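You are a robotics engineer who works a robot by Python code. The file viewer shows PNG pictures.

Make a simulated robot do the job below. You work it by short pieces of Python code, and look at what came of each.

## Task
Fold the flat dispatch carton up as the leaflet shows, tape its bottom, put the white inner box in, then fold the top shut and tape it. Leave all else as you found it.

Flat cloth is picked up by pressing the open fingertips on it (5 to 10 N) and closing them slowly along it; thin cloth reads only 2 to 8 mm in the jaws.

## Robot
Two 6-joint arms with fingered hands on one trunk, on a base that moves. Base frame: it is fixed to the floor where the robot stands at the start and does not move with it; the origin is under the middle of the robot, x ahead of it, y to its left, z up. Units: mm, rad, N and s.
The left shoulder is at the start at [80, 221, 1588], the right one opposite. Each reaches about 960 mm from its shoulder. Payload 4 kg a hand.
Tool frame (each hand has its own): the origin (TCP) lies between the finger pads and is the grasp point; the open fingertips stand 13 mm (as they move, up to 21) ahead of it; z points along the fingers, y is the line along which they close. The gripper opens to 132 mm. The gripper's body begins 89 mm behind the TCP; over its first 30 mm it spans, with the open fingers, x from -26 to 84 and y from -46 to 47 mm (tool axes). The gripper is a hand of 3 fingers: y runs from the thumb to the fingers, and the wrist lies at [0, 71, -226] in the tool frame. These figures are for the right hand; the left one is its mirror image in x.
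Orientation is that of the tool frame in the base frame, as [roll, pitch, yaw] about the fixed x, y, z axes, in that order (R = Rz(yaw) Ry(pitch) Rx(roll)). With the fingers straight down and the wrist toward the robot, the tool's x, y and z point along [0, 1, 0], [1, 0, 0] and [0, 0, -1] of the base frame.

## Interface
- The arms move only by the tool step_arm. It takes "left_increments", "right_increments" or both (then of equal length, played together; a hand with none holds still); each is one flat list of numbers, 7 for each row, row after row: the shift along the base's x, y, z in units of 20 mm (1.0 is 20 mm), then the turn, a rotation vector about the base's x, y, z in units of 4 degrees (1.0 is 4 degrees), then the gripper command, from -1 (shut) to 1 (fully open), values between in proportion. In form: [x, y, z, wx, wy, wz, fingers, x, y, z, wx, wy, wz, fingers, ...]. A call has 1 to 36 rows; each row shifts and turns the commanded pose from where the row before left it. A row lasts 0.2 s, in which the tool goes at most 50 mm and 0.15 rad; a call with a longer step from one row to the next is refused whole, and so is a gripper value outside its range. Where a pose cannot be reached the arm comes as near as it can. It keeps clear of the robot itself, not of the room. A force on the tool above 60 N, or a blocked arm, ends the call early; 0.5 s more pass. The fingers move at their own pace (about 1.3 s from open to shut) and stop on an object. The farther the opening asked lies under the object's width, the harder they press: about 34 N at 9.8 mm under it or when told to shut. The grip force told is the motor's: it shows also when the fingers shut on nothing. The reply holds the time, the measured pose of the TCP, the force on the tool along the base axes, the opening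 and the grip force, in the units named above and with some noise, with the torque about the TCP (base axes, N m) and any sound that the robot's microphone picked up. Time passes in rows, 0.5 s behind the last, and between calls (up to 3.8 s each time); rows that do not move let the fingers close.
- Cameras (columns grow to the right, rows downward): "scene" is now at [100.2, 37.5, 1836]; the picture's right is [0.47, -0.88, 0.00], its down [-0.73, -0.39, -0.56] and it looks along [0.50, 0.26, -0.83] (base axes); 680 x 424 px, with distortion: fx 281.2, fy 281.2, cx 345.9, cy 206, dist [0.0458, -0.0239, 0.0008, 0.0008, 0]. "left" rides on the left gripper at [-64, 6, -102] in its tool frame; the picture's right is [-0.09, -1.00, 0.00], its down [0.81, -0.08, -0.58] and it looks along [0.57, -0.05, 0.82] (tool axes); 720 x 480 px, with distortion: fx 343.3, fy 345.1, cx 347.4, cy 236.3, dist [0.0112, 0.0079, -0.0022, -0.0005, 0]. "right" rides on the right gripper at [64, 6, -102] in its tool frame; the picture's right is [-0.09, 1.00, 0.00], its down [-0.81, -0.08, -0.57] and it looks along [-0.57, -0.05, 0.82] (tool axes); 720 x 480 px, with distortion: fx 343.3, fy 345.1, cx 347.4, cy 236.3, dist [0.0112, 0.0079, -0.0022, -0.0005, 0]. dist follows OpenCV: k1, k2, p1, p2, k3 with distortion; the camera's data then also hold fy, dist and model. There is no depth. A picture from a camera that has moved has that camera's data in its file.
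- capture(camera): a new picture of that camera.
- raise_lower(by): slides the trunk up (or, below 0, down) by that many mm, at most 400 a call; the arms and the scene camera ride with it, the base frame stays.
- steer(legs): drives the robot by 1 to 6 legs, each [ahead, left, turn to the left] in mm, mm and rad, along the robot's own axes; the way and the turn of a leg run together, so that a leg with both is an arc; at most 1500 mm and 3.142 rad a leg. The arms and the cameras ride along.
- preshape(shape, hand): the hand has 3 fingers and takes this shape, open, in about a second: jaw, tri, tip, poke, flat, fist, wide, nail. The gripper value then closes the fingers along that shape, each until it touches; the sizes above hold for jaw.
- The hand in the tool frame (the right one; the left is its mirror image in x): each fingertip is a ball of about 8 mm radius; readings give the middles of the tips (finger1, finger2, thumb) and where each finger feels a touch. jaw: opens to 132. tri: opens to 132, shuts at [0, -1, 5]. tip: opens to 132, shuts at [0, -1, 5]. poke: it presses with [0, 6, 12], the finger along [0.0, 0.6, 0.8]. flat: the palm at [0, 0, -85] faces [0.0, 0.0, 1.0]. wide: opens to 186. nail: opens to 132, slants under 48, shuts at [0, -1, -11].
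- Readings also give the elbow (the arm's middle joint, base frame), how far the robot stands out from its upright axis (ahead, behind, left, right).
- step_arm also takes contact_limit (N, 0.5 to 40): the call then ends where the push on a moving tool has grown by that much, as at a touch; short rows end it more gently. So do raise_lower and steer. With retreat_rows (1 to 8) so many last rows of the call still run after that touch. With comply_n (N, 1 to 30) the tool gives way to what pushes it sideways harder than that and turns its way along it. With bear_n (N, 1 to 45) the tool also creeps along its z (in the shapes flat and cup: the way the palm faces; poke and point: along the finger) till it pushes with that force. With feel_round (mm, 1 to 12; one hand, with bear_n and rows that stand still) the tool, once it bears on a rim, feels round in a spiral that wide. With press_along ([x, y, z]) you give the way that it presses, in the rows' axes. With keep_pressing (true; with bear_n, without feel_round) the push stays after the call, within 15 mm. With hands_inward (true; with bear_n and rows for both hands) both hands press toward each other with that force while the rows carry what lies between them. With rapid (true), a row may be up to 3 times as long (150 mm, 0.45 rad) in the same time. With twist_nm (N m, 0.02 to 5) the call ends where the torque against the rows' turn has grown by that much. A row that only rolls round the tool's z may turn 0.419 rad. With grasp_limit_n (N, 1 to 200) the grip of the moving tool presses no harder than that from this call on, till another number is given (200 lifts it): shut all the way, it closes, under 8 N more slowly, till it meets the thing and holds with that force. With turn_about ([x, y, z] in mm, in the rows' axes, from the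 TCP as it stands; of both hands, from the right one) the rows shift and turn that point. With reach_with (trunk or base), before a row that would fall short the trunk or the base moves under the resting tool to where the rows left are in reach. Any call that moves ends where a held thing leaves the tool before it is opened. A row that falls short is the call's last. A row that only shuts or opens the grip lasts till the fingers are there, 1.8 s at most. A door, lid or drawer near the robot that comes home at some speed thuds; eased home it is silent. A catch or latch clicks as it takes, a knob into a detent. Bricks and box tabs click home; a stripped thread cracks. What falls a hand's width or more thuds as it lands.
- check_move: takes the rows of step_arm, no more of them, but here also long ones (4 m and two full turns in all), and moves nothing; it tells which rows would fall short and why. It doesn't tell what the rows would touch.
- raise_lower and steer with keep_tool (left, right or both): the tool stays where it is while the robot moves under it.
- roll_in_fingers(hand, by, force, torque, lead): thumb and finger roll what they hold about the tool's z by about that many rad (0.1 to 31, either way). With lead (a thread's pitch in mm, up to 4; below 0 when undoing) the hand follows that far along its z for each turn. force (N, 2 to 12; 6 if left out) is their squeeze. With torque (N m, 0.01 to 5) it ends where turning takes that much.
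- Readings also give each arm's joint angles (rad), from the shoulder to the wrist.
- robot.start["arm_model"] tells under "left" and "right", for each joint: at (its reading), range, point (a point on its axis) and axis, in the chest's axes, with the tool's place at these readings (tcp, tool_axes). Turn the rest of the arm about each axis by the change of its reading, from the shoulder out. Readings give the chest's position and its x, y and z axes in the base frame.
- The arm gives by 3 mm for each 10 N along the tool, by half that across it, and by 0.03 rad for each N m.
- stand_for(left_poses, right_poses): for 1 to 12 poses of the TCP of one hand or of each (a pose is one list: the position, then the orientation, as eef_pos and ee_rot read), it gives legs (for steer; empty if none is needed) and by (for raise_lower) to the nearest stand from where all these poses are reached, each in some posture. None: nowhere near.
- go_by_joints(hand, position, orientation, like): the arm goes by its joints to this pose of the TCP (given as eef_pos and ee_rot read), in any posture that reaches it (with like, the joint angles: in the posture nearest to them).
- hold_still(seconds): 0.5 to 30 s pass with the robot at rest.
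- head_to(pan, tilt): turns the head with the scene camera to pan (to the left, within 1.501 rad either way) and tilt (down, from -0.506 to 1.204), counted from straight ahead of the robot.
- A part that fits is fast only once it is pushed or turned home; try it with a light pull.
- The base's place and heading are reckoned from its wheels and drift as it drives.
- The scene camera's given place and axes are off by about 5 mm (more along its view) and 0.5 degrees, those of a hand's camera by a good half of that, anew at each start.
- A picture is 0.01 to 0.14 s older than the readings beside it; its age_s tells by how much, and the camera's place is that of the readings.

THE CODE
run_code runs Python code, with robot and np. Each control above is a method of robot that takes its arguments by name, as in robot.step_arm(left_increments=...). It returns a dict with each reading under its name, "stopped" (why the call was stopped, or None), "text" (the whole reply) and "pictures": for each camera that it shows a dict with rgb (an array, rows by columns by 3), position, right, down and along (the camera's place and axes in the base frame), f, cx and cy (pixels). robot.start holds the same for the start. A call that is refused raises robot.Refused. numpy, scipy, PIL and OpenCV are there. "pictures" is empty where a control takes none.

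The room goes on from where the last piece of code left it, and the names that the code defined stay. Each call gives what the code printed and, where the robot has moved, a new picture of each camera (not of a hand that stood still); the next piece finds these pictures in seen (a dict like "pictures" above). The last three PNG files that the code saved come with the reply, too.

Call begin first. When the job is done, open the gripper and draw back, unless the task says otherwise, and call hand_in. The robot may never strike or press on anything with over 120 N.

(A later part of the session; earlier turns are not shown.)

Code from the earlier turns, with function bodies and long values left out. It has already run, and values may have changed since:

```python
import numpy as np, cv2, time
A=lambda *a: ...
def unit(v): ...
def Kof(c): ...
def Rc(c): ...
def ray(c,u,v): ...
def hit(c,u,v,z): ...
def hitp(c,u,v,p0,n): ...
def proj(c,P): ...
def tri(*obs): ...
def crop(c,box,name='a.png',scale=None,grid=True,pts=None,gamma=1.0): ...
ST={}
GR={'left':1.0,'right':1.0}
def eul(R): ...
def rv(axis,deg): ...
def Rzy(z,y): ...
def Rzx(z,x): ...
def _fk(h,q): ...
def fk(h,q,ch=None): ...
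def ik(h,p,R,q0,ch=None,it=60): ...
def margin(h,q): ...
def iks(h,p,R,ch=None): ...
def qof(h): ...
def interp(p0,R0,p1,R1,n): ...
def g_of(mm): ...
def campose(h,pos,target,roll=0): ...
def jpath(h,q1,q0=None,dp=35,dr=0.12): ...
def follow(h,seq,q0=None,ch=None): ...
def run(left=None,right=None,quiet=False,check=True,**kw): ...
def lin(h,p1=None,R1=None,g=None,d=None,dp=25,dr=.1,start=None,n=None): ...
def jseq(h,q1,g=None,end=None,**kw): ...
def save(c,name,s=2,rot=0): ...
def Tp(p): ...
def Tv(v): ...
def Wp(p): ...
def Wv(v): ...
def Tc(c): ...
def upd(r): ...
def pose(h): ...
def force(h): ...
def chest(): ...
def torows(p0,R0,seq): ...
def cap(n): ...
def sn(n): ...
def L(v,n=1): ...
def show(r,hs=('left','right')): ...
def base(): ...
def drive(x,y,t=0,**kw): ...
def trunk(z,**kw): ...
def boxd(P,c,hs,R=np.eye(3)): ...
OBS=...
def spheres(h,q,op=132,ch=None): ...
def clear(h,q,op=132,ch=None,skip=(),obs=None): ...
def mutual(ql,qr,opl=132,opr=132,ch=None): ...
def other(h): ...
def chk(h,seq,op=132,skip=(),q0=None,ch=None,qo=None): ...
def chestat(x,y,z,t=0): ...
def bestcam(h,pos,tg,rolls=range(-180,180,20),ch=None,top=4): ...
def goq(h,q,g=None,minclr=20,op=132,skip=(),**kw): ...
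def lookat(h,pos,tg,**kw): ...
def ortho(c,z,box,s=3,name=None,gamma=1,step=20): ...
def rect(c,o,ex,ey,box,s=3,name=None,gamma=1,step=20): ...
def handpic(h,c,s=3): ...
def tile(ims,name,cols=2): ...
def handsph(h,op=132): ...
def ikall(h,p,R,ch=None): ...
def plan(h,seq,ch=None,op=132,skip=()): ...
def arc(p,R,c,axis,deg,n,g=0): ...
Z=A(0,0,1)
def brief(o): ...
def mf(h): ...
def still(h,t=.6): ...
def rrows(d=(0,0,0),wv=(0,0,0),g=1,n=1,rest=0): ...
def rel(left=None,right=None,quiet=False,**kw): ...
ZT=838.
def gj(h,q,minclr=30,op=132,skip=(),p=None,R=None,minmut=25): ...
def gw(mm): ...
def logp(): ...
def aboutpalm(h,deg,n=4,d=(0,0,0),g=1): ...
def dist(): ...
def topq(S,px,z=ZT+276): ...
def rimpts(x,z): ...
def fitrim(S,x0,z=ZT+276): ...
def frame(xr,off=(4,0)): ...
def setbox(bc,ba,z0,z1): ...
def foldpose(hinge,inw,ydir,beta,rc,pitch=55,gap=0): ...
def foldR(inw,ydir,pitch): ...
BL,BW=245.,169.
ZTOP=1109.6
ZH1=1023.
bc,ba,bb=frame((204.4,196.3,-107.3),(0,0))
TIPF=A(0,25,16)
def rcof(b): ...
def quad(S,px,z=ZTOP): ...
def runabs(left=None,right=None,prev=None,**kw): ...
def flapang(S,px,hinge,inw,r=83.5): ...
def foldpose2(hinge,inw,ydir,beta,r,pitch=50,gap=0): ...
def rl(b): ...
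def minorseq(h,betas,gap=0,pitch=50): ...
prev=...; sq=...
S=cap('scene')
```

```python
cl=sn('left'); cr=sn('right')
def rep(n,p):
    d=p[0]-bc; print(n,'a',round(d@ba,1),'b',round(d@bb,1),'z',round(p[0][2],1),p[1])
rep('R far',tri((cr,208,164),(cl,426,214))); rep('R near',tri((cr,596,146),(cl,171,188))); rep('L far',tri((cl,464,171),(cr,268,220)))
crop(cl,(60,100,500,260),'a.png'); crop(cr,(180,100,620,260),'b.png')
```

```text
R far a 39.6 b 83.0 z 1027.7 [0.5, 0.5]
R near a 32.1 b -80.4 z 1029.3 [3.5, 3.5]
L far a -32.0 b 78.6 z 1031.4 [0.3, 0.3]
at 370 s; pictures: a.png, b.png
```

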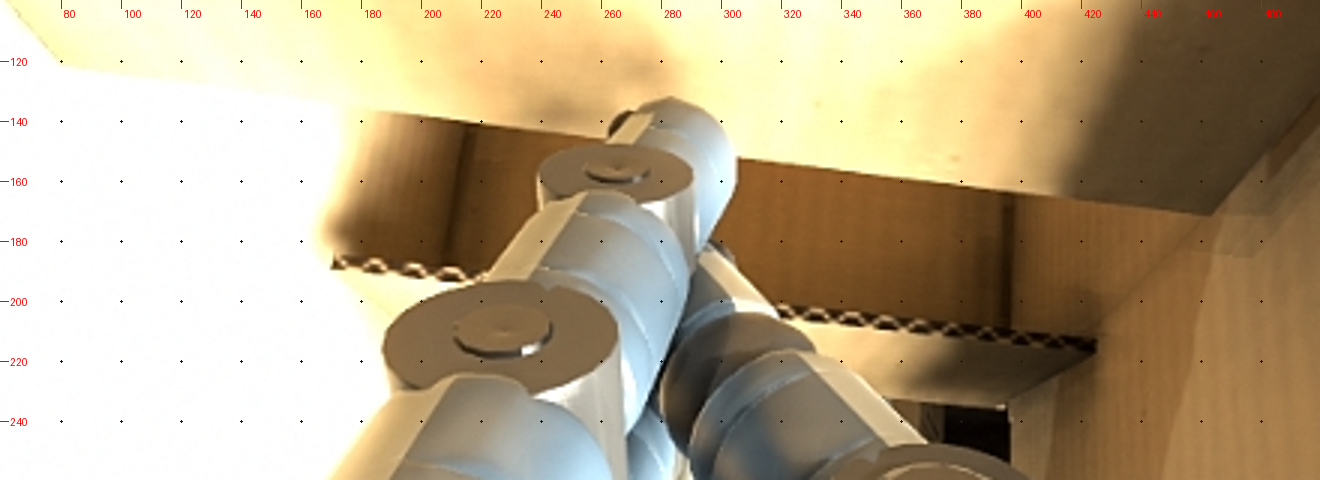

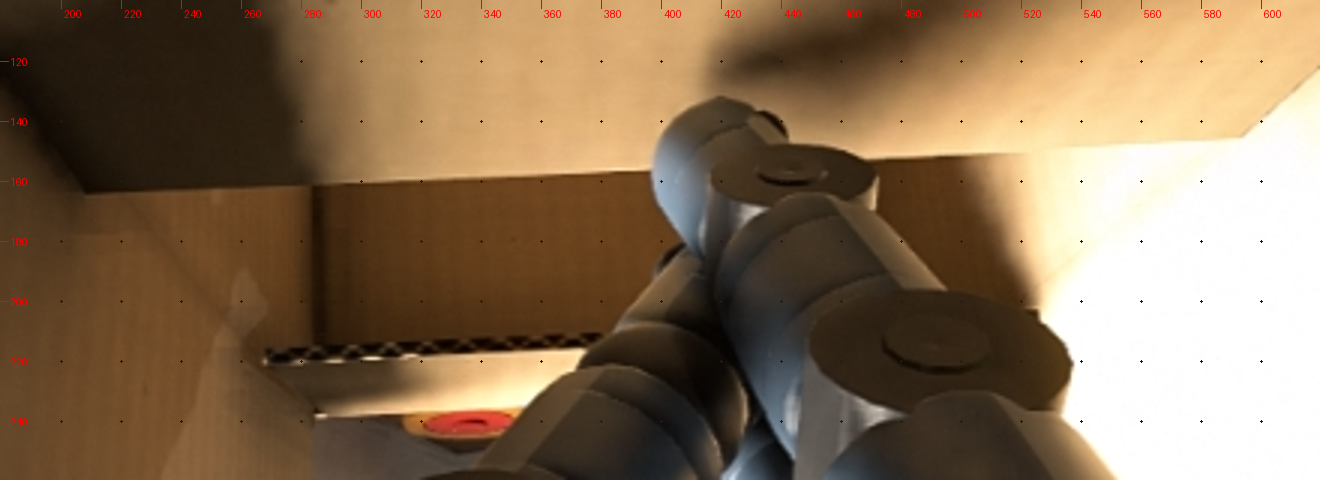

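```python
sq={h:minorseq(h,list(np.arange(81,125.1,2.75))+[125]*5) for h in prev}
r=runabs(**sq,prev=prev); prev={h:sq[h][-1] for h in sq}; print([L([mf(h)@ba,mf(h)@bb,mf(h)[2]]) for h in prev])
sq={h:minorseq(h,list(np.arange(122,77,-2.75))+[78]*3) for h in prev}
r=runabs(**sq,prev=prev); prev={h:sq[h][-1] for h in sq}
cl=cap('left'); cr=cap('right')
crop(cl,(60,100,500,260),'a.png'); crop(cr,(180,100,620,260),'b.png')
```

```text
[[0.9, 0.8, 2.8], [-0.7, -0.2, 2.6]]
at 379 s; pictures: scene, a.png, b.png
```

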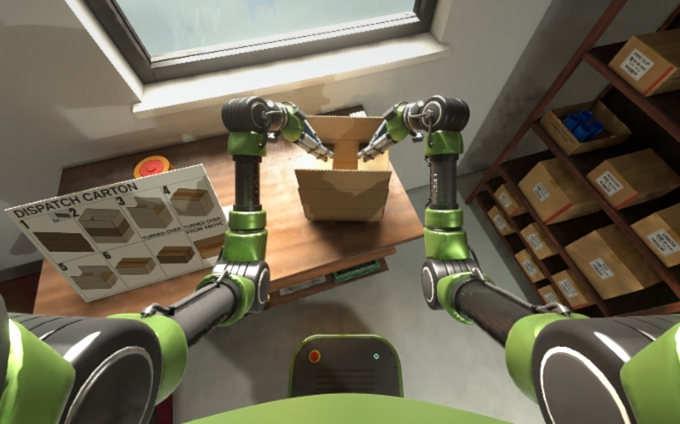

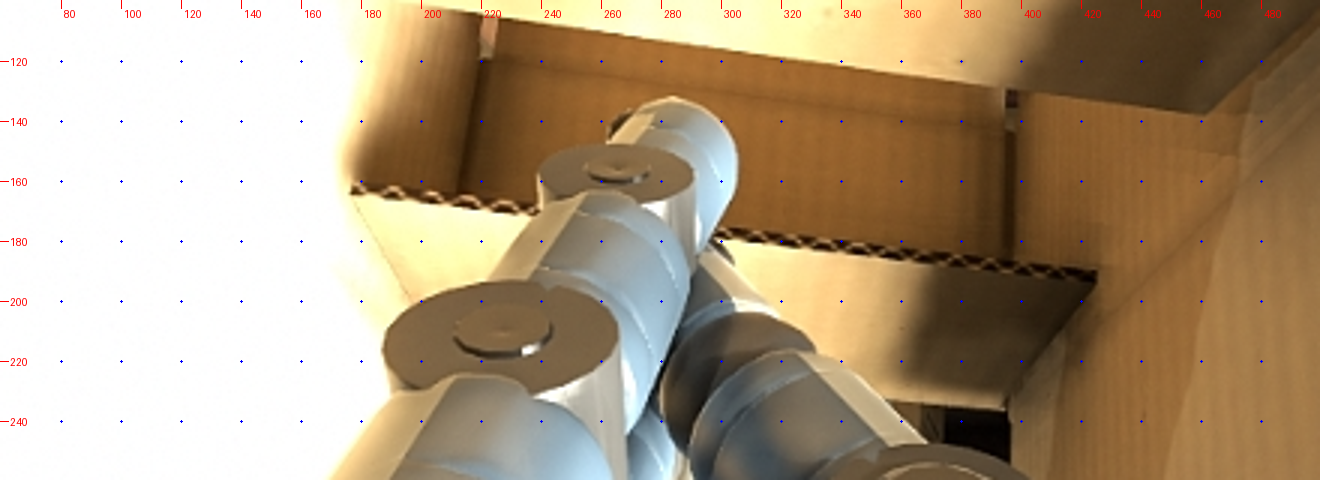

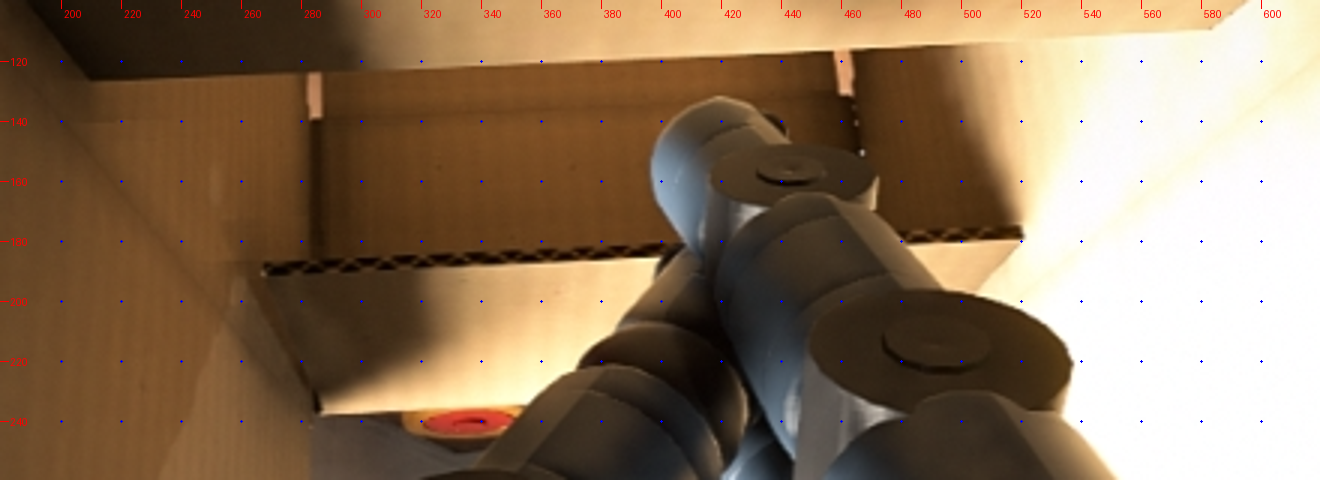

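```python
rep('R far',tri((cr,210,126),(cl,425,193))); rep('L far',tri((cl,462,137),(cr,267,191)))
sl=lin('left',d=Z*60-ba*30); sl+=lin('left',d=Z*50-ba*70,start=sl[-1])
sr=lin('right',d=Z*60+ba*30); sr+=lin('right',d=Z*50+ba*70,start=sr[-1])
print(chk('left',sl,0,skip=('carton',)),chk('right',sr,0,skip=('carton',)))
run(left=sl,right=sr)
S=cap('scene'); crop(S,(260,90,440,240),'a.png')
P=quad(S,[(294.5,169),(304.5,115),(391.5,117),(390.5,170.5)])
```

```text
R far a 41.1 b 82.1 z 1011.2 [0.0, 0.0]
L far a -31.1 b 78.6 z 1012.7 [0.2, 0.2]
{'err': np.float64(0.0), 'mar': 0.22, 'clr': (134, 'leaflet', 21), 'mut': (88, 0, 4), 'q': [0.18, 0.56, 0.0, 1.89, -2.51, 1.66, 0.43]} {'err': np.float64(0.0), 'mar': 0.24, 'clr': (224, 'white', 8), 'mut': (82, 0, 4), 'q': [0.16, 0.57, 0.0, 1.86, -2.5, 1.66, 0.41]}
t 380.8 stopped None
  left [275.2, 340.0, 1177.4] z [-0.19, -0.61, -0.77] y [-0.95, 0.3, -0.0] F [0.2, 0.5, 0.1] T [-0.01, 0.0, 0.01] open 0.0 ff 0.1 q [0.18, 0.55, 0.0, 1.92, -2.51, 1.68, 0.43]
  right [181.6, 36.3, 1174.5] z [0.19, 0.61, -0.77] y [-0.95, 0.3, -0.0] F [-0.2, -0.0, 0.4] T [-0.0, -0.01, -0.01] open 0.4 ff 0.1 q [0.17, 0.56, 0.0, 1.87, -2.49, 1.66, 0.4]
[[160.0, 340.0], [329.0, 272.0], [248.0, 52.0], [84.0, 123.0]] centre [205.0, 196.8, 1109.6] long yaw -109.8 short yaw -22.7 angle 87.2 w [181.7, 178.8]
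at 381 s; pictures: scene, right, left, a.png
```

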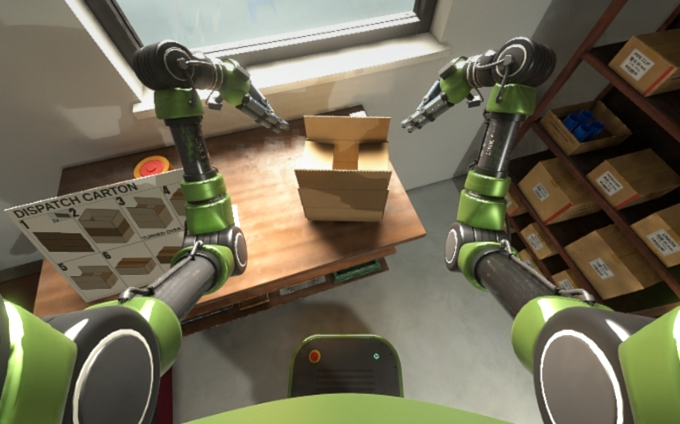

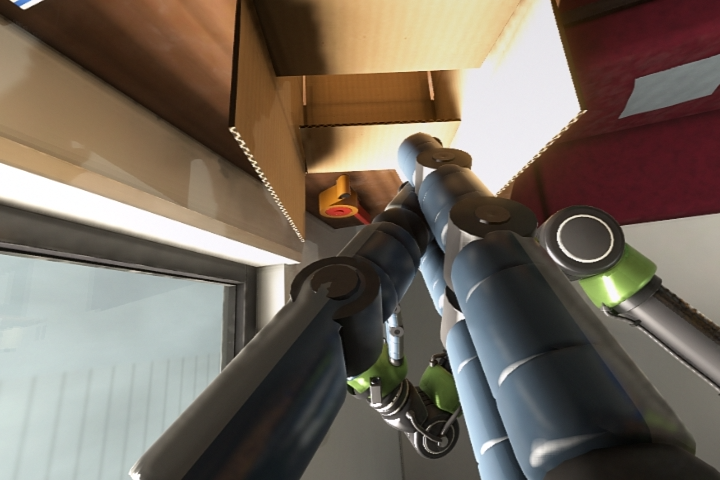

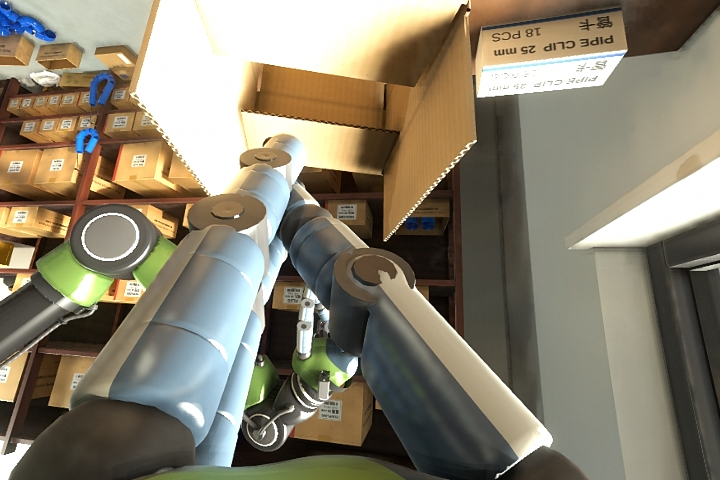

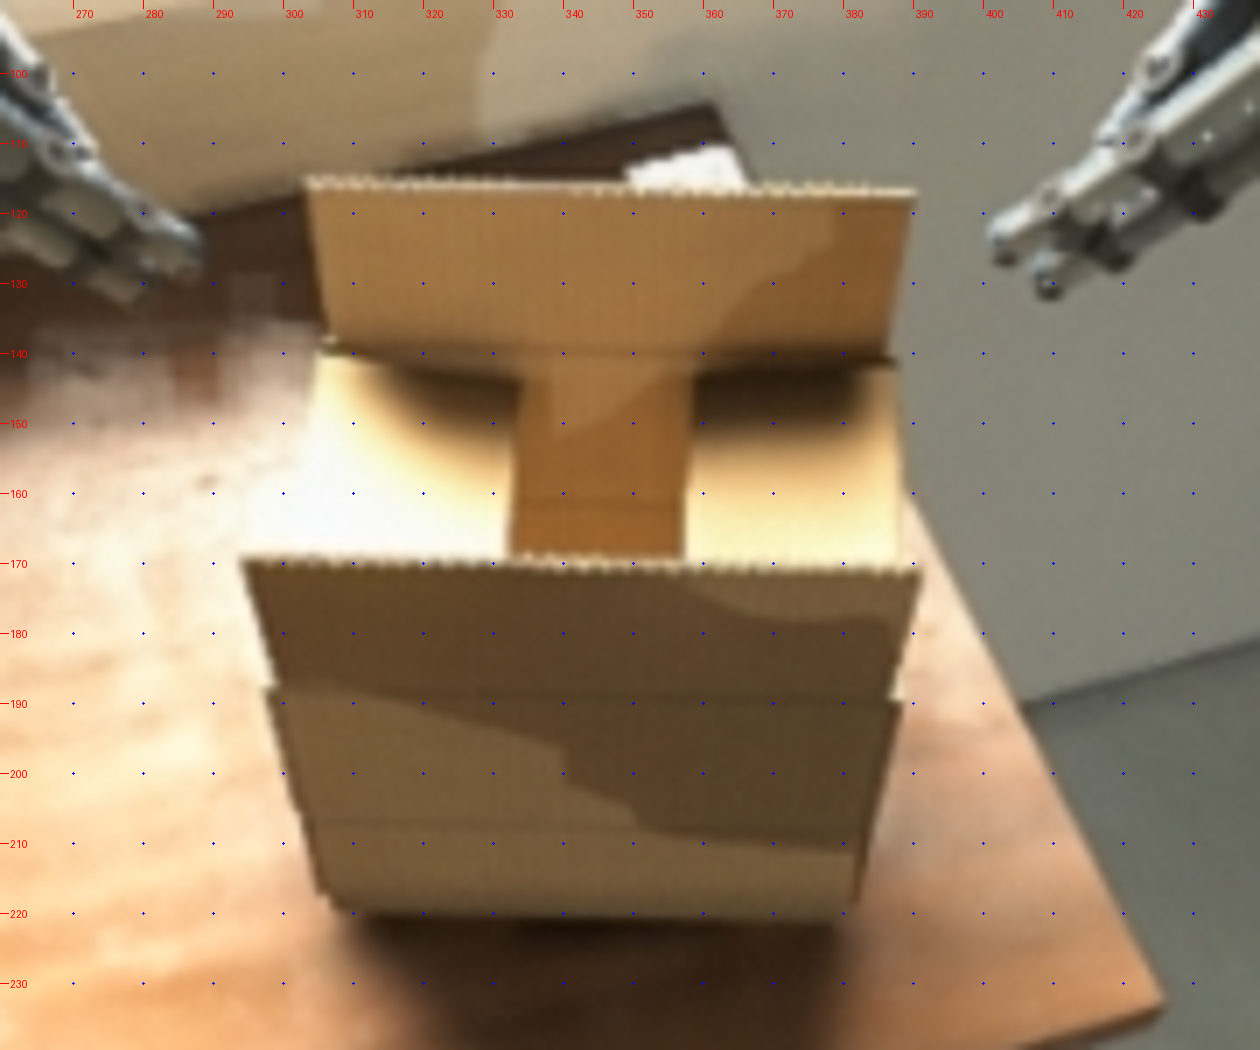

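```python
bc=A(204.4,195,0); yawA=-110.
def dirv(deg): return A(np.cos(np.radians(deg)),np.sin(np.radians(deg)),0)
def cornerpose(h,c,yaw,dev,op=80,z=ZT+137,back=0,pitch=0):
    a=dirv(yaw); b=np.cross(Z,a); sg=1 if h=='left' else -1
    K=c-sg*(a*(BL/2+9.5)+b*(BW/2+9.5))+Z*z   # corner of the ball centres' offset outline
    half=op/2+8; bis=yaw+45+(0 if h=='left' else 180); zdir=dirv(bis+dev)
    t1=K+dirv(bis+45)*2*half*np.sin(np.radians(45+dev)); t2=K+dirv(bis-45)*2*half*np.sin(np.radians(45-dev))
    # tips t1,t2 must lie square to zdir
    m=(t1+t2)/2; yv=unit(t1-t2); zz=np.cross(yv,Z); zz*=np.sign(zz@dirv(bis))
    yt=np.cross(zz,Z)*sg
    R=Rzy(zz*np.cos(np.radians(pitch))-Z*np.sin(np.radians(pitch)),yt)
    return m-R[:,2]*4.5-zz*back,R,g_of(op)
for dev in(0,15):
    p,R,g=cornerpose('left',bc,-110,dev); print(dev,p,R[:,2],R[:,1],np.degrees(np.arctan2(R[1,2],R[0,2])))
for st in ((-368,300,1300,-.15),(-330,250,1280,-.1),(-330,300,1250,-.2)):
    ch=chestat(*st); print(st)
    for h,d0,d1 in(('left',0,-18),('right',18,0)):
        s=[cornerpose(h,bc,-110,d0,back=70)]+[cornerpose(h,bc,-110-70*t,d0+(d1-d0)*t) for t in np.linspace(0,1,8)]+[cornerpose(h,bc,-180,d1,back=70)]
        print('  ',h,[round(np.degrees(np.arctan2(x[1][1,2],x[1][0,2]))) for x in(s[0],s[-1])],[(d['mar'],d['sing'],d['q0'],d['clr']) for d in plan(h,s,ch,80,skip=('carton',))][:1])
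```

```text
0 [179.599 311.765 975.   ] [ 0.423 -0.906  0.   ] [-0.906 -0.423  0.   ] -65.0
15 [191.288 318.851 975.   ] [ 0.174 -0.985  0.   ] [-0.985 -0.174  0.   ] -80.00000000000003
(-368, 300, 1300, -0.15)
   left [-65, -117] [(0.42, 0.43, [0.32, -0.34, 0.0, 2.14, -1.89, 0.64, 0.39], (-33, 'leaflet', 19))]
   right [97, 45] [(0.31, 0.37, [0.39, 0.61, 0.0, 0.96, -1.57, 1.54, -0.0], (53, 'table', 16))]
(-330, 250, 1280, -0.1)
   left [-65, -117] [(0.34, 0.6, [0.48, -0.38, 0.0, 2.23, -1.82, 0.85, 0.37], (-33, 'leaflet', 19))]
   right [97, 45] [(0.16, 0.21, [0.41, 0.39, 0.0, 1.37, -1.58, 1.51, 0.19], (53, 'table', 16))]
(-330, 300, 1250, -0.2)
   left [-65, -117] [(0.2, 0.52, [0.44, -0.45, 0.0, 2.37, -1.97, 0.74, 0.52], (-36, 'leaflet', 21))]
   right [97, 45] [(0.14, 0.46, [0.36, 0.53, 0.0, 1.24, -1.57, 1.56, 0.2], (53, 'table', 16))]
at 381 s; pictures: none, as the robot has not moved
```

```python
c0=bc.copy(); c1=A(200,180,0)
def turnseq(h,n=8,pitch=35,op=60,slack=3):
    d0,d1=(0,-14) if h=='left' else (12,0)
    return [cornerpose(h,c0+(c1-c0)*t,-110-70*t,d0+(d1-d0)*t,op,back=slack,pitch=pitch) for t in np.linspace(0,1,n)]
for st in ((-368,300,1350,-.15),(-368,280,1400,-.1),(-366,381,1410,-.32)):
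    ch=chestat(*st); print(st)
    for h in('left','right'):
        s=turnseq(h,2,slack=50)[:1]+turnseq(h)+turnseq(h,2,slack=50)[1:]
        print('  ',h,[(d['mar'],d['sing'],d['q0'],d['q1'],d['clr']) for d in plan(h,s,ch,60,skip=('carton',)) if d['q0'][5]>0])
```

```text
(-368, 300, 1350, -0.15)
   left []
   right []
(-368, 280, 1400, -0.1)
   left [(0.0, 0.84, [0.14, -0.25, 0.0, 2.16, -2.7, 0.88, 0.68], [0.11, 0.77, 0.0, 0.77, -2.03, 1.33, -0.34], (11, 'leaflet', 19))]
   right []
(-366, 381, 1410, -0.32)
   left []
   right []
at 381 s; pictures: none, as the robot has not moved
```

```python
def pinchseq(n=8,dz=0,g=-1):
    o=[]
    for t in np.linspace(0,1,n):
        a=dirv(-110-70*t); b=np.cross(Z,a); o.append((c0+(c1-c0)*t-b*89.5+Z*(ZTOP-22+dz),Rzy(-Z,-b),g))
    return o
for st in ((-400,200,1480,0),(-400,100,1480,0),(-420,120,1520,0),(-400,260,1480,0)):
    ch=chestat(*st); print(st)
    s=pinchseq(2,60)[:1]+pinchseq()+pinchseq(2,60)[1:]
    print('  ',[(d['mar'],d['sing'],d['q0'],d['q1'],d['clr']) for d in plan('left',s,ch,60,skip=('carton',))])
```

```text
(-400, 200, 1480, 0)
   []
(-400, 100, 1480, 0)
   []
(-420, 120, 1520, 0)
   []
(-400, 260, 1480, 0)
   []
at 381 s; pictures: none, as the robot has not moved
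```

```python
ch=chestat(-400,200,1480,0)
for p,R,g in pinchseq(5):
    print(p.round(),L(R[:,1],2),[L(q,2) for q in ikall('left',p,R,ch)])
ch=chestat(-400,200,1587,0)
for p,R,g in pinchseq(5):
    print(p.round(),L(R[:,1],2),[L(q,2) for q in ikall('left',p,R,ch)])
```

```text
[ 120.  226. 1088.] [-0.94, 0.34, 0.0] []
[ 132.  246. 1088.] [-0.79, 0.61, 0.0] [[-0.32, 0.25, 0.0, 2.01, 0.21, -1.59, 2.89]]
[ 151.  261. 1088.] [-0.57, 0.82, 0.0] [[-0.23, 0.3, 0.0, 1.93, -2.7, 1.66, -0.56], [-0.23, 0.3, 0.0, 1.93, 0.44, -1.66, 2.59]]
[ 174.  269. 1088.] [-0.3, 0.95, 0.0] [[-0.18, 0.39, 0.0, 1.79, -2.52, 1.77, -0.83], [-0.18, 0.39, 0.0, 1.79, 0.62, -1.77, 2.31]]
[ 200.  270. 1088.] [-0.0, 1.0, 0.0] [[-0.15, 0.5, 0.0, 1.61, 0.73, -1.89, 2.04], [-0.15, 0.5, 0.0, 1.61, -2.41, 1.89, -1.1]]
[ 120.  226. 1088.] [-0.94, 0.34, 0.0] []
[ 132.  246. 1088.] [-0.79, 0.61, 0.0] [[-0.32, 0.13, 0.0, 1.82, 0.22, -1.29, 2.82]]
[ 151.  261. 1088.] [-0.57, 0.82, 0.0] [[-0.23, 0.19, 0.0, 1.74, -2.69, 1.4, -0.68], [-0.23, 0.19, 0.0, 1.74, 0.45, -1.4, 2.46]]
[ 174.  269. 1088.] [-0.3, 0.95, 0.0] [[-0.18, 0.29, 0.0, 1.61, 0.61, -1.54, 2.15], [-0.18, 0.29, 0.0, 1.61, -2.54, 1.54, -1.0]]
[ 200.  270. 1088.] [-0.0, 1.0, 0.0] [[-0.15, 0.42, 0.0, 1.42, 0.69, -1.68, 1.86], [-0.15, 0.42, 0.0, 1.42, -2.45, 1.68, -1.28]]
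at 381 s; pictures: none, as the robot has not moved
```

```python
for st in ((-400,0,1540,0),(-380,-120,1540,0),(-330,-200,1520,.2),(-400,200,1540,0)):
    ch=chestat(*st); print(st)
    s=pinchseq(2,60)[:1]+pinchseq()+pinchseq(2,60)[1:]
    for h in('left','right'): print('  ',h,[(d['mar'],d['sing'],d['q0'],d['q1'],d['clr']) for d in plan(h,s,ch,60,skip=('carton',))])
```

```text
(-400, 0, 1540, 0)
   left []
   right []
(-380, -120, 1540, 0)
   left []
   right []
(-330, -200, 1520, 0.2)
   left []
   right []
(-400, 200, 1540, 0)
   left []
   right []
at 381 s; pictures: none, as the robot has not moved
```

```python
ch=chestat(-400,0,1540,0)
s=pinchseq(2,60)[:1]+pinchseq()+pinchseq(2,60)[1:]
for p,R,g in s: print(p.round(),[L(q,2) for q in ikall('left',p,R,ch)])
```

```text
[ 120.  226. 1148.] [[0.08, 0.15, 0.0, 2.14, 0.27, -1.64, 2.83]]
[ 120.  226. 1088.] [[0.08, 0.07, 0.0, 2.05, 0.27, -1.47, 2.78]]
[ 126.  238. 1088.] [[0.14, 0.1, 0.0, 2.01, -2.74, 1.53, -0.55], [0.13, 0.1, 0.0, 2.01, 0.4, -1.53, 2.59]]
[ 135.  248. 1088.] [[0.18, 0.15, 0.0, 1.95, -2.62, 1.6, -0.73], [0.18, 0.15, 0.0, 1.95, 0.52, -1.6, 2.41]]
[ 145.  257. 1088.] [[0.21, 0.2, 0.0, 1.88, -2.53, 1.68, -0.89], [0.21, 0.2, 0.0, 1.88, 0.61, -1.68, 2.25]]
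[ 157.  264. 1088.] [[0.23, 0.26, 0.0, 1.79, -2.46, 1.77, -1.04], [0.23, 0.26, 0.0, 1.79, 0.68, -1.77, 2.1]]
[ 171.  268. 1088.] [[0.24, 0.33, 0.0, 1.7, 0.73, -1.85, 1.95], [0.24, 0.33, 0.0, 1.7, -2.42, 1.85, -1.19]]
[ 185.  270. 1088.] [[0.24, 0.4, 0.0, 1.6, 0.75, -1.93, 1.81], [0.24, 0.39, 0.0, 1.6, -2.39, 1.93, -1.34]]
[ 200.  270. 1088.] [[0.23, 0.46, 0.0, 1.49, 0.76, -2.0, 1.66], [0.23, 0.46, 0.0, 1.49, -2.38, 2.0, -1.48]]
[ 200.  270. 1148.] []
at 381 s; pictures: none, as the robot has not moved
```

```python
trunk(1586); drive(-400,60,0)
setbox(bc,dirv(-110),ZT,ZTOP); OBS['carton']=(OBS['carton'][0],(125,92,136),OBS['carton'][2])
upd(robot.preshape(shape='jaw',hand='left')); GR['left']=1
q=qof('right'); q[0]=.6; goq('right',q,op=0,quiet=True)
s=pinchseq(2,70)[:1]+pinchseq()+pinchseq(2,45)[1:]
o=plan('left',s,None,60,skip=('carton',)); print(o)
q=A(o[0]['q0']); qm=q.copy(); qm[:4]=[0.35,0.45,0,2.0]
goq('left',qm,g=g_of(70),op=70,minclr=50)
```

```text
chest [-362.16   382.798 1585.5  ] None
base (array([-397.889,   56.938]), 0.013000000000000012) None
{'err': np.float64(0.0), 'mar': 0.34, 'clr': (282, 'carton', 0), 'mut': (316, 0, 4), 'q': [0.6, 0.57, 0.0, 1.87, -2.49, 1.66, 0.4]}
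[{'mar': 0.07, 'sing': 1.3, 'jump': 0.22, 'q0': [-0.08, 0.1, 0.0, 2.08, 0.18, -1.51, 2.92], 'q1': [0.11, 0.45, 0.0, 1.51, 0.76, -1.94, 1.74], 'clr': (220, 'leaflet', 6)}]
{'err': np.float64(0.1), 'mar': 0.08, 'clr': (196, 'carton', 0), 'mut': (378, 25, 25), 'q': [0.35, 0.45, 0.0, 2.0, 0.18, -1.51, 2.92]}
t 402.2 stopped None
  left [215.3, 460.7, 1303.4] z [0.24, 0.09, -0.97] y [-0.97, -0.07, -0.25] F [0.0, 0.0, 0.3] T [-0.01, 0.0, -0.02] open 69.9 ff 0.0 q [0.35, 0.44, 0.0, 2.02, 0.18, -1.52, 2.92]
at 402 s; pictures: scene, right, left
```

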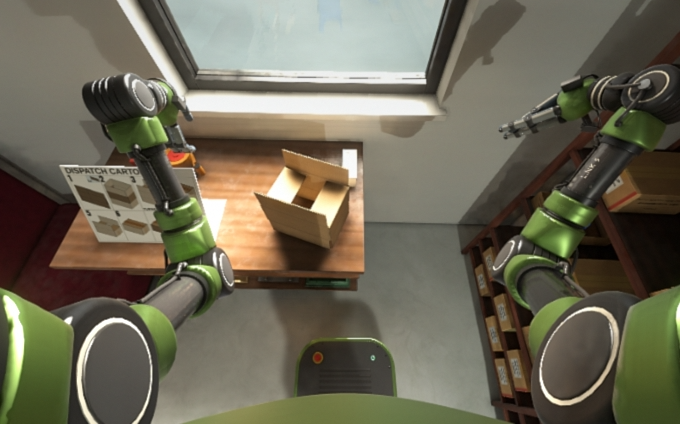

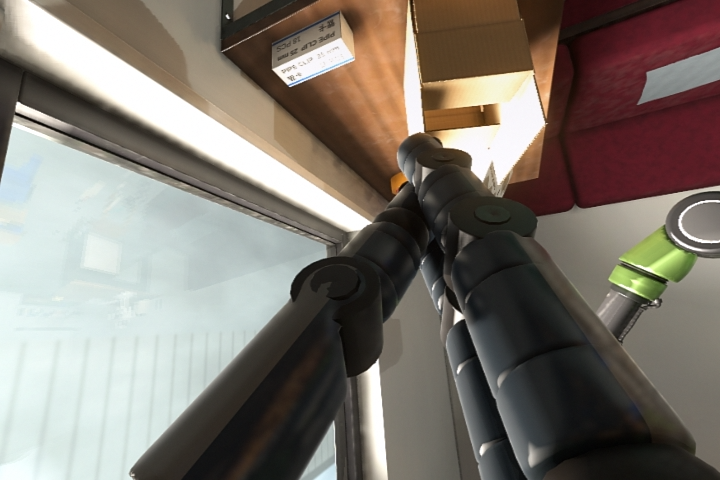

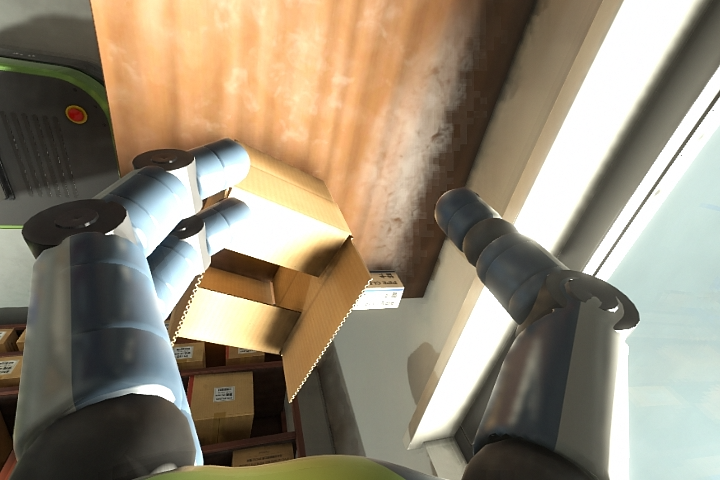

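```python
goq('left',q,op=70,minclr=20,quiet=True); run(left=lin('left',s[0][0],s[0][1])); still('left')
cl=cap('left'); ortho(cl,ZTOP,(40,380,20,380),3,'a.png')
S=cap('scene'); crop(S,(230,130,380,260),'b.png')
```

```text
{'err': np.float64(0.0), 'mar': 0.08, 'clr': (31, 'carton', 8), 'mut': (365, 25, 25), 'q': [-0.08, 0.1, 0.0, 2.08, 0.18, -1.51, 2.92]}
t 405.5 stopped None
  left [121.8, 226.0, 1159.0] z [-0.01, -0.0, -1.0] y [-0.94, 0.35, 0.01] F [-0.9, 0.1, 1.0] T [0.0, 0.0, 0.03] open 69.9 ff 0.0 q [-0.08, 0.1, 0.0, 2.09, 0.18, -1.52, 2.92]
at 406 s; pictures: scene, left, a.png, b.png
```

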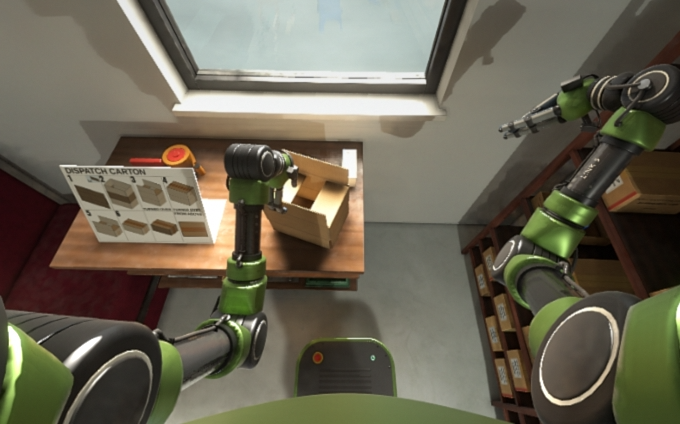

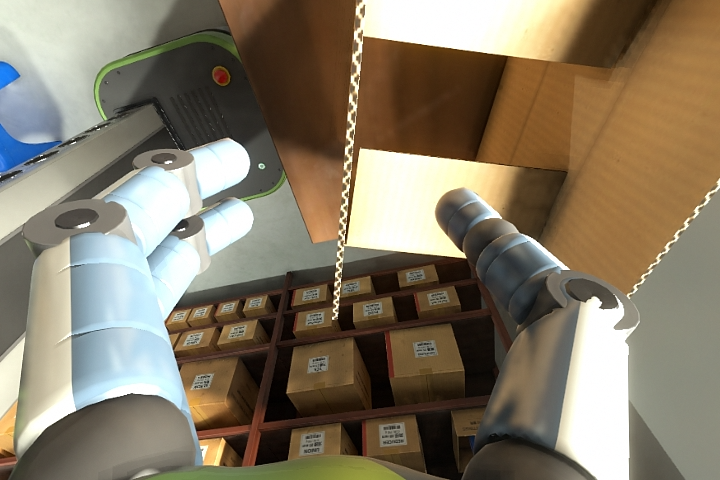

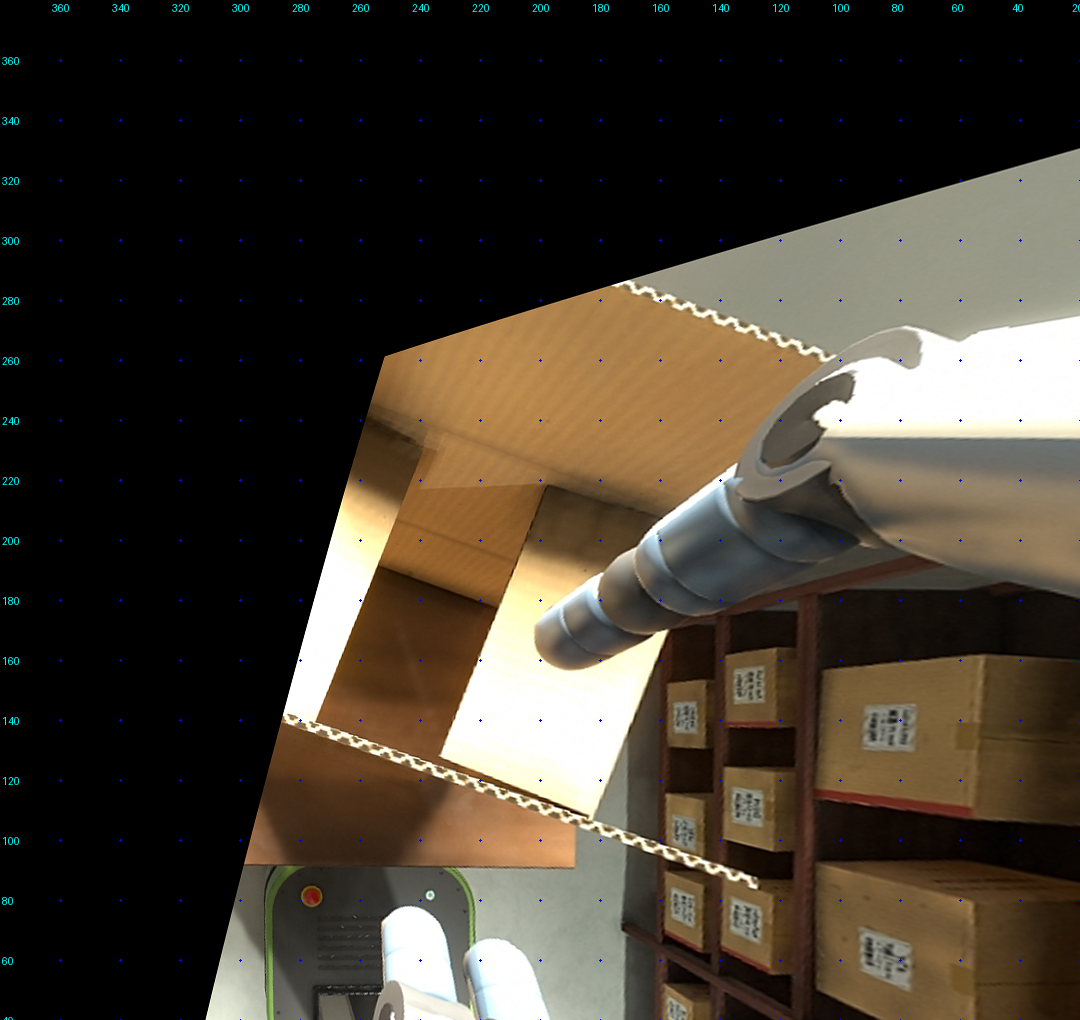

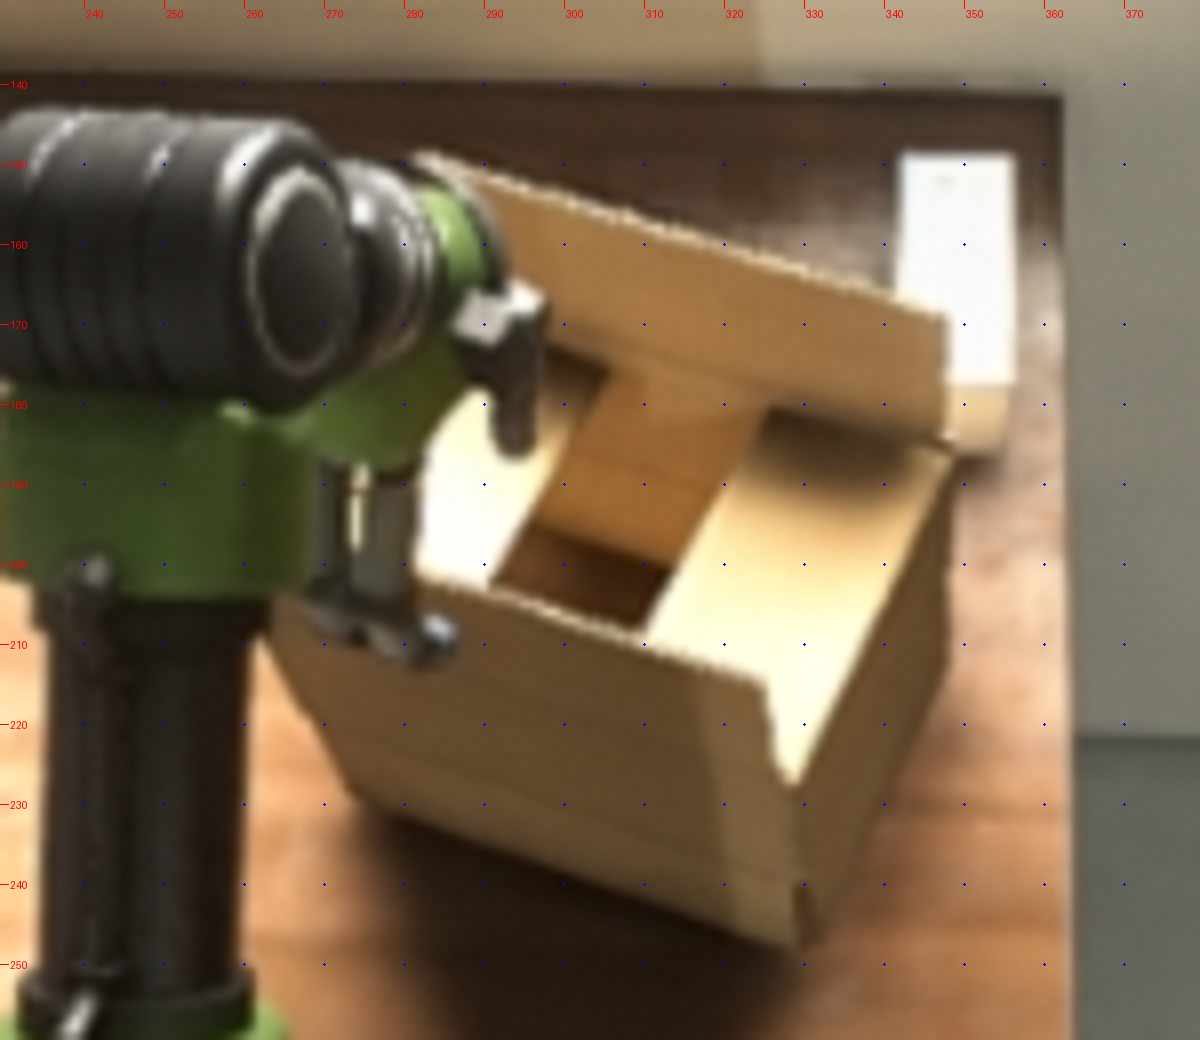

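```python
c0=A(204.6,197,0); c1=A(200,190,0)
s=pinchseq(41,-18)
run(left=lin('left',s[0][0],s[0][1],dp=12),quiet=True)
rel(left=rrows(g=g_of(20),n=2,rest=1),quiet=True)
r=rel(left=rrows(g=-1,n=3,rest=2),grasp_limit_n=20)
print(chk('left',s,5,skip=('carton',)))
r=run(left=[(p+Z*1.0,R,g) for p,R,g in s[1:]]); print(still('left'))
S=cap('scene'); crop(S,(230,130,380,260),'b.png')
```

```text
t 412.7 stopped None
  left [122.3, 230.0, 1068.1] z [-0.0, 0.0, -1.0] y [-0.94, 0.35, 0.0] F [0.1, -0.8, 0.2] T [0.01, 0.07, -0.02] open 1.6 ff 19.6 q [-0.08, 0.01, 0.0, 1.92, 0.19, -1.25, 2.86]
  + left_mean force [0.04, 0.15, 0.1]
  + left_touch [[-11.5, 1.1, 5.3], [11.2, 0.0, 4.3], [0.3, -3.3, 3.0]]
  + right_mean force [0.04, -0.13, -0.26]
{'err': np.float64(0.1), 'mar': 0.14, 'clr': (218, 'table', 0), 'mut': (367, 25, 25), 'q': [0.13, 0.41, 0.0, 1.37, 0.72, -1.83, 1.61]}
t 421.6 stopped None
  left [197.9, 278.1, 1068.6] z [-0.0, 0.0, -1.0] y [-0.0, 1.0, 0.0] F [-0.1, 0.5, -0.4] T [0.01, 0.02, 0.02] open 1.8 ff 19.7 q [0.13, 0.4, 0.0, 1.41, 0.72, -1.83, 1.62]
  + left_touch [[-12.3, 1.0, 4.8], [11.2, 0.3, 3.5], [0.3, -2.8, 3.0]]
[ 0.124 -0.356  0.15 ]
at 422 s; pictures: scene, left, b.png
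```

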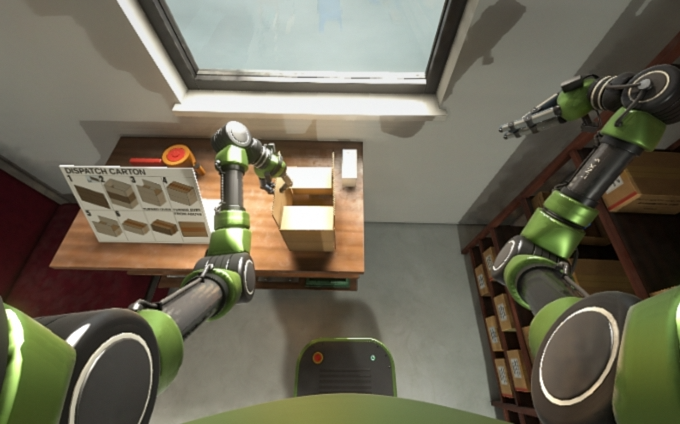

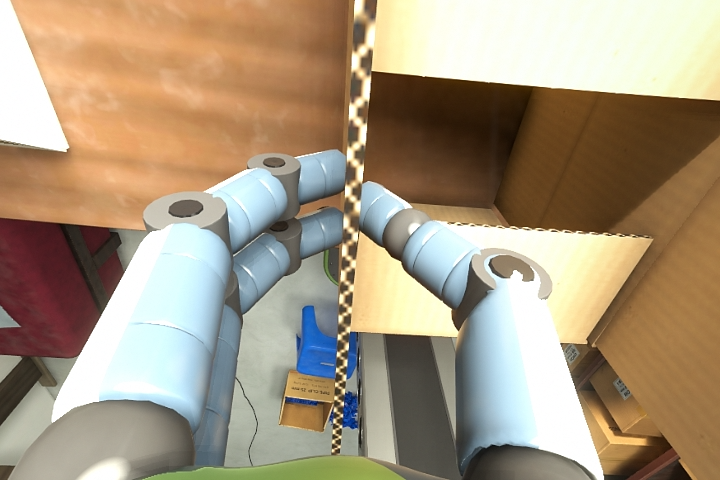

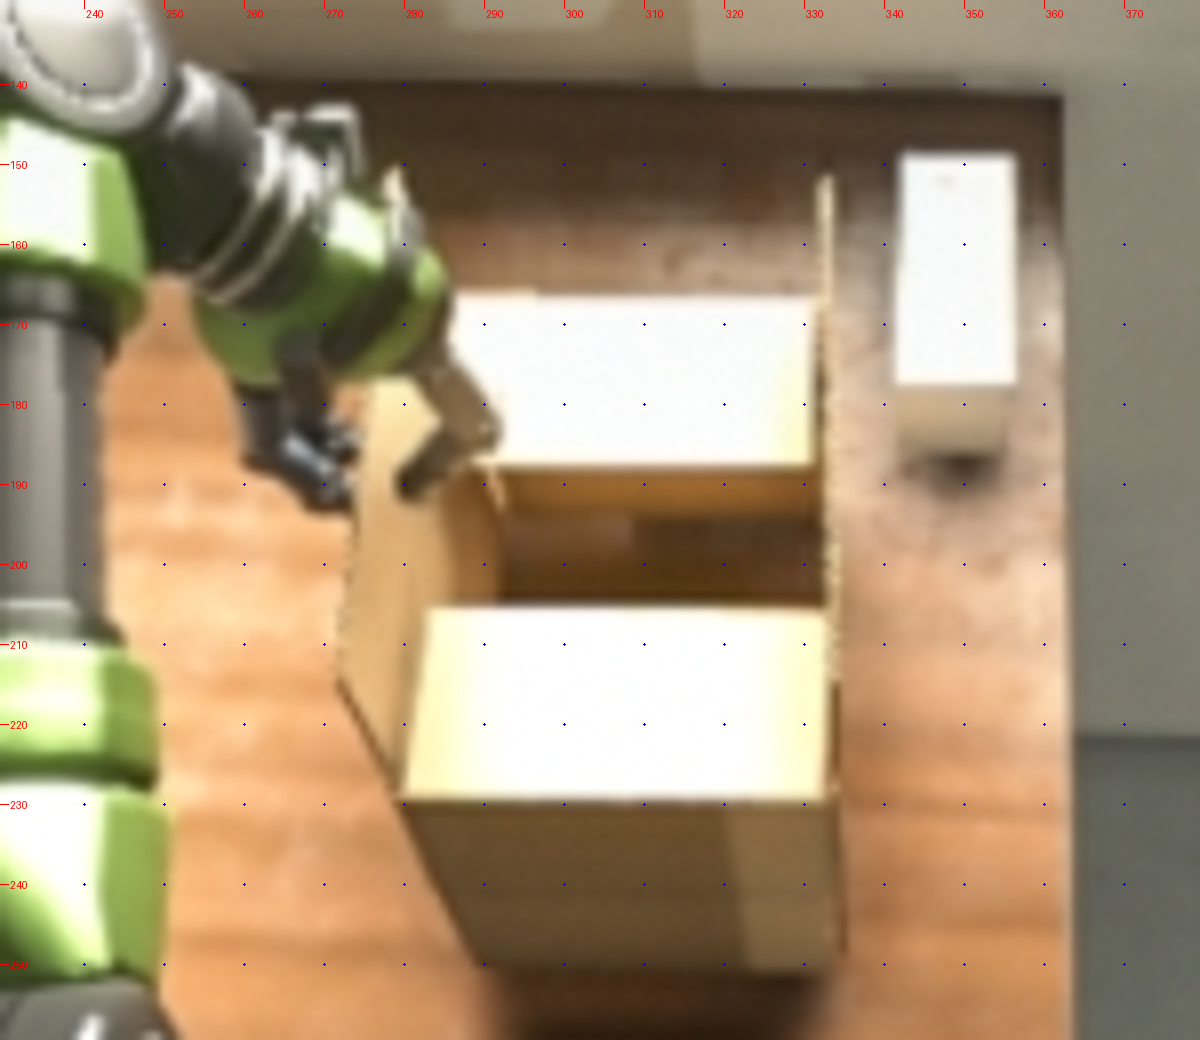

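```python
rel(left=rrows(g=g_of(50),n=3,rest=2),quiet=True)
s=lin('left',d=(0,0,70)); print(chk('left',s,50,skip=('carton',))); run(left=s,quiet=True)
bc=A(200,190,0); ba=A(1,0,0); bb=A(0,1,0); setbox(bc,ba,ZT,ZTOP); OBS['carton']=(OBS['carton'][0],(125,92,136),OBS['carton'][2])
goq('left',[0.35,0.65,0,1.8,0.6,-1.7,1.8],op=50,minclr=15,quiet=True)
drive(-385,190,0)
upd(robot.preshape(shape='flat',hand='left')); GR['left']=1
ZH2=1026.
def rc2(b): return np.interp(b,[0,50,95],[66,63,63])
def majorseq(h,betas,gap=0,pitch=50,da=0):
    sg=1 if h=='left' else -1
    return [(*foldpose(bc+ba*da+sg*bb*BW/2+Z*ZH2,-sg*bb,-ba,b,rc2(b),pitch,gap),1) for b in betas]
ch=chestat(-385,190,1410,0)
for h in('left','right'): print(h,qof(h),[(d['mar'],d['q0'],d['q1'],d['clr']) for d in plan(h,majorseq(h,[0],40)+majorseq(h,range(0,95,15)),ch,0,skip=('carton',))])
```

```text
{'err': np.float64(0.0), 'mar': 0.05, 'clr': (213, 'leaflet', 6), 'mut': (373, 25, 25), 'q': [0.13, 0.45, 0.0, 1.53, 0.76, -1.96, 1.74]}
{'err': np.float64(0.0), 'mar': 0.08, 'clr': (33, 'carton', 8), 'mut': (375, 25, 25), 'q': [0.35, 0.65, 0.0, 1.8, 0.6, -1.7, 1.8]}
base (array([-387.495,  188.394]), -0.0030000000000000027) None
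left [ 0.346  0.641  0.     1.833  0.6   -1.721  1.812] [(0.19, [0.17, 0.41, 0.0, 1.88, 0.63, -1.54, -2.81], [-0.1, 0.33, 0.0, 1.84, 0.46, -1.33, -2.69], (83, 'leaflet', 16)), (0.18, [0.17, 0.41, 0.0, 1.88, -2.51, 1.54, 0.33], [-0.1, 0.33, 0.0, 1.84, -2.68, 1.33, 0.45], (83, 'leaflet', 16))]
right [ 0.606  0.565  0.     1.878 -2.478  1.679  0.41 ] [(0.19, [0.17, 0.41, 0.0, 1.88, 0.63, -1.54, -2.81], [-0.1, 0.33, 0.0, 1.84, 0.46, -1.33, -2.69], (197, 'table', 0)), (0.18, [0.17, 0.41, 0.0, 1.88, -2.51, 1.54, 0.33], [-0.1, 0.33, 0.0, 1.84, -2.68, 1.33, 0.45], (197, 'table', 0))]
at 431 s; pictures: scene, right, left
```

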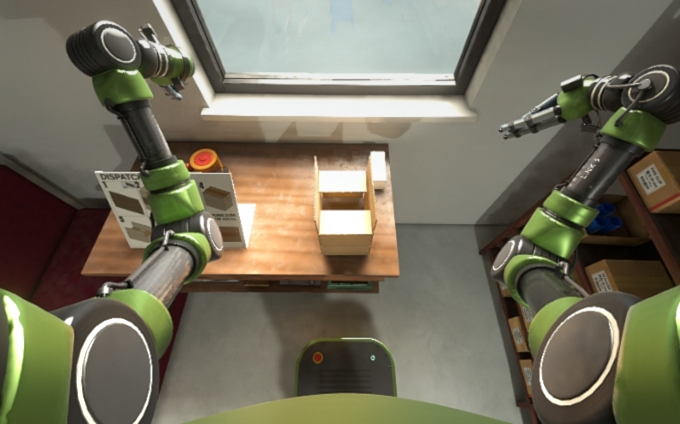

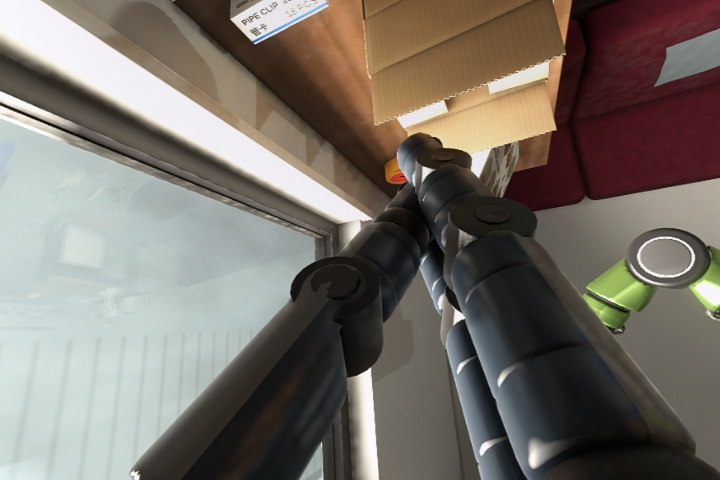

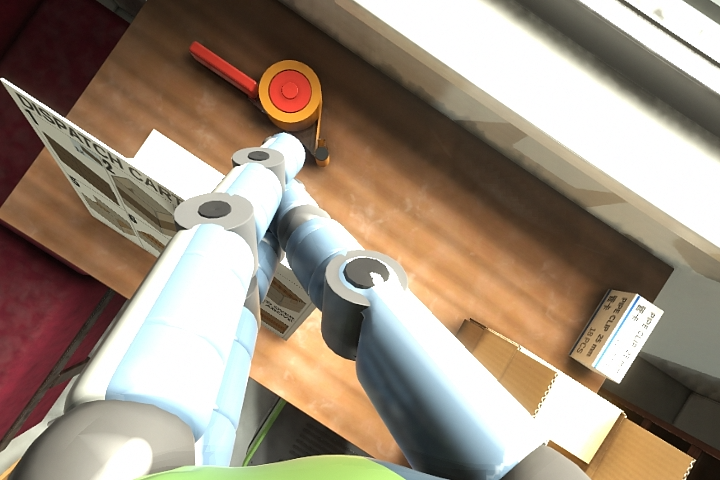

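```python
goq('left',[0.35,0.6,0,1.85,0.63,-1.65,-2.75],op=0,minclr=60,quiet=True)
goq('right',[0.35,0.6,0,1.85,-2.5,1.65,0.38],op=0,minclr=60,quiet=True)
ch=chestat(-387,188,1410); print(clear('left',qof('left'),0,ch),clear('right',qof('right'),0,ch))
trunk(1410); still('left')
cl=cap('left'); cr=cap('right'); S=cap('scene')
P=A([bc+ba*i*115+bb*j*89+Z*ZTOP for i in(-1,1) for j in(-1,1)])
crop(cl,(100,0,620,260),'a.png',pts=proj(cl,P)); crop(cr,(100,0,620,260),'b.png',pts=proj(cr,P)); crop(S,(270,90,420,250),'c.png',pts=proj(S,P))
```

```text
{'err': np.float64(0.0), 'mar': 0.25, 'clr': (238, 'wall', 0), 'mut': (391, 25, 25), 'q': [0.35, 0.6, 0.0, 1.85, 0.63, -1.65, -2.75]}
{'err': np.float64(0.0), 'mar': 0.34, 'clr': (261, 'carton', 24), 'mut': (375, 25, 25), 'q': [0.35, 0.6, 0.0, 1.85, -2.5, 1.65, 0.38]}
(116, 'leaflet', 4) (172, 'carton', 4)
chest [-380.645  187.013 1409.8  ] None
at 447 s; pictures: scene, right, left, a.png, b.png, c.png
```

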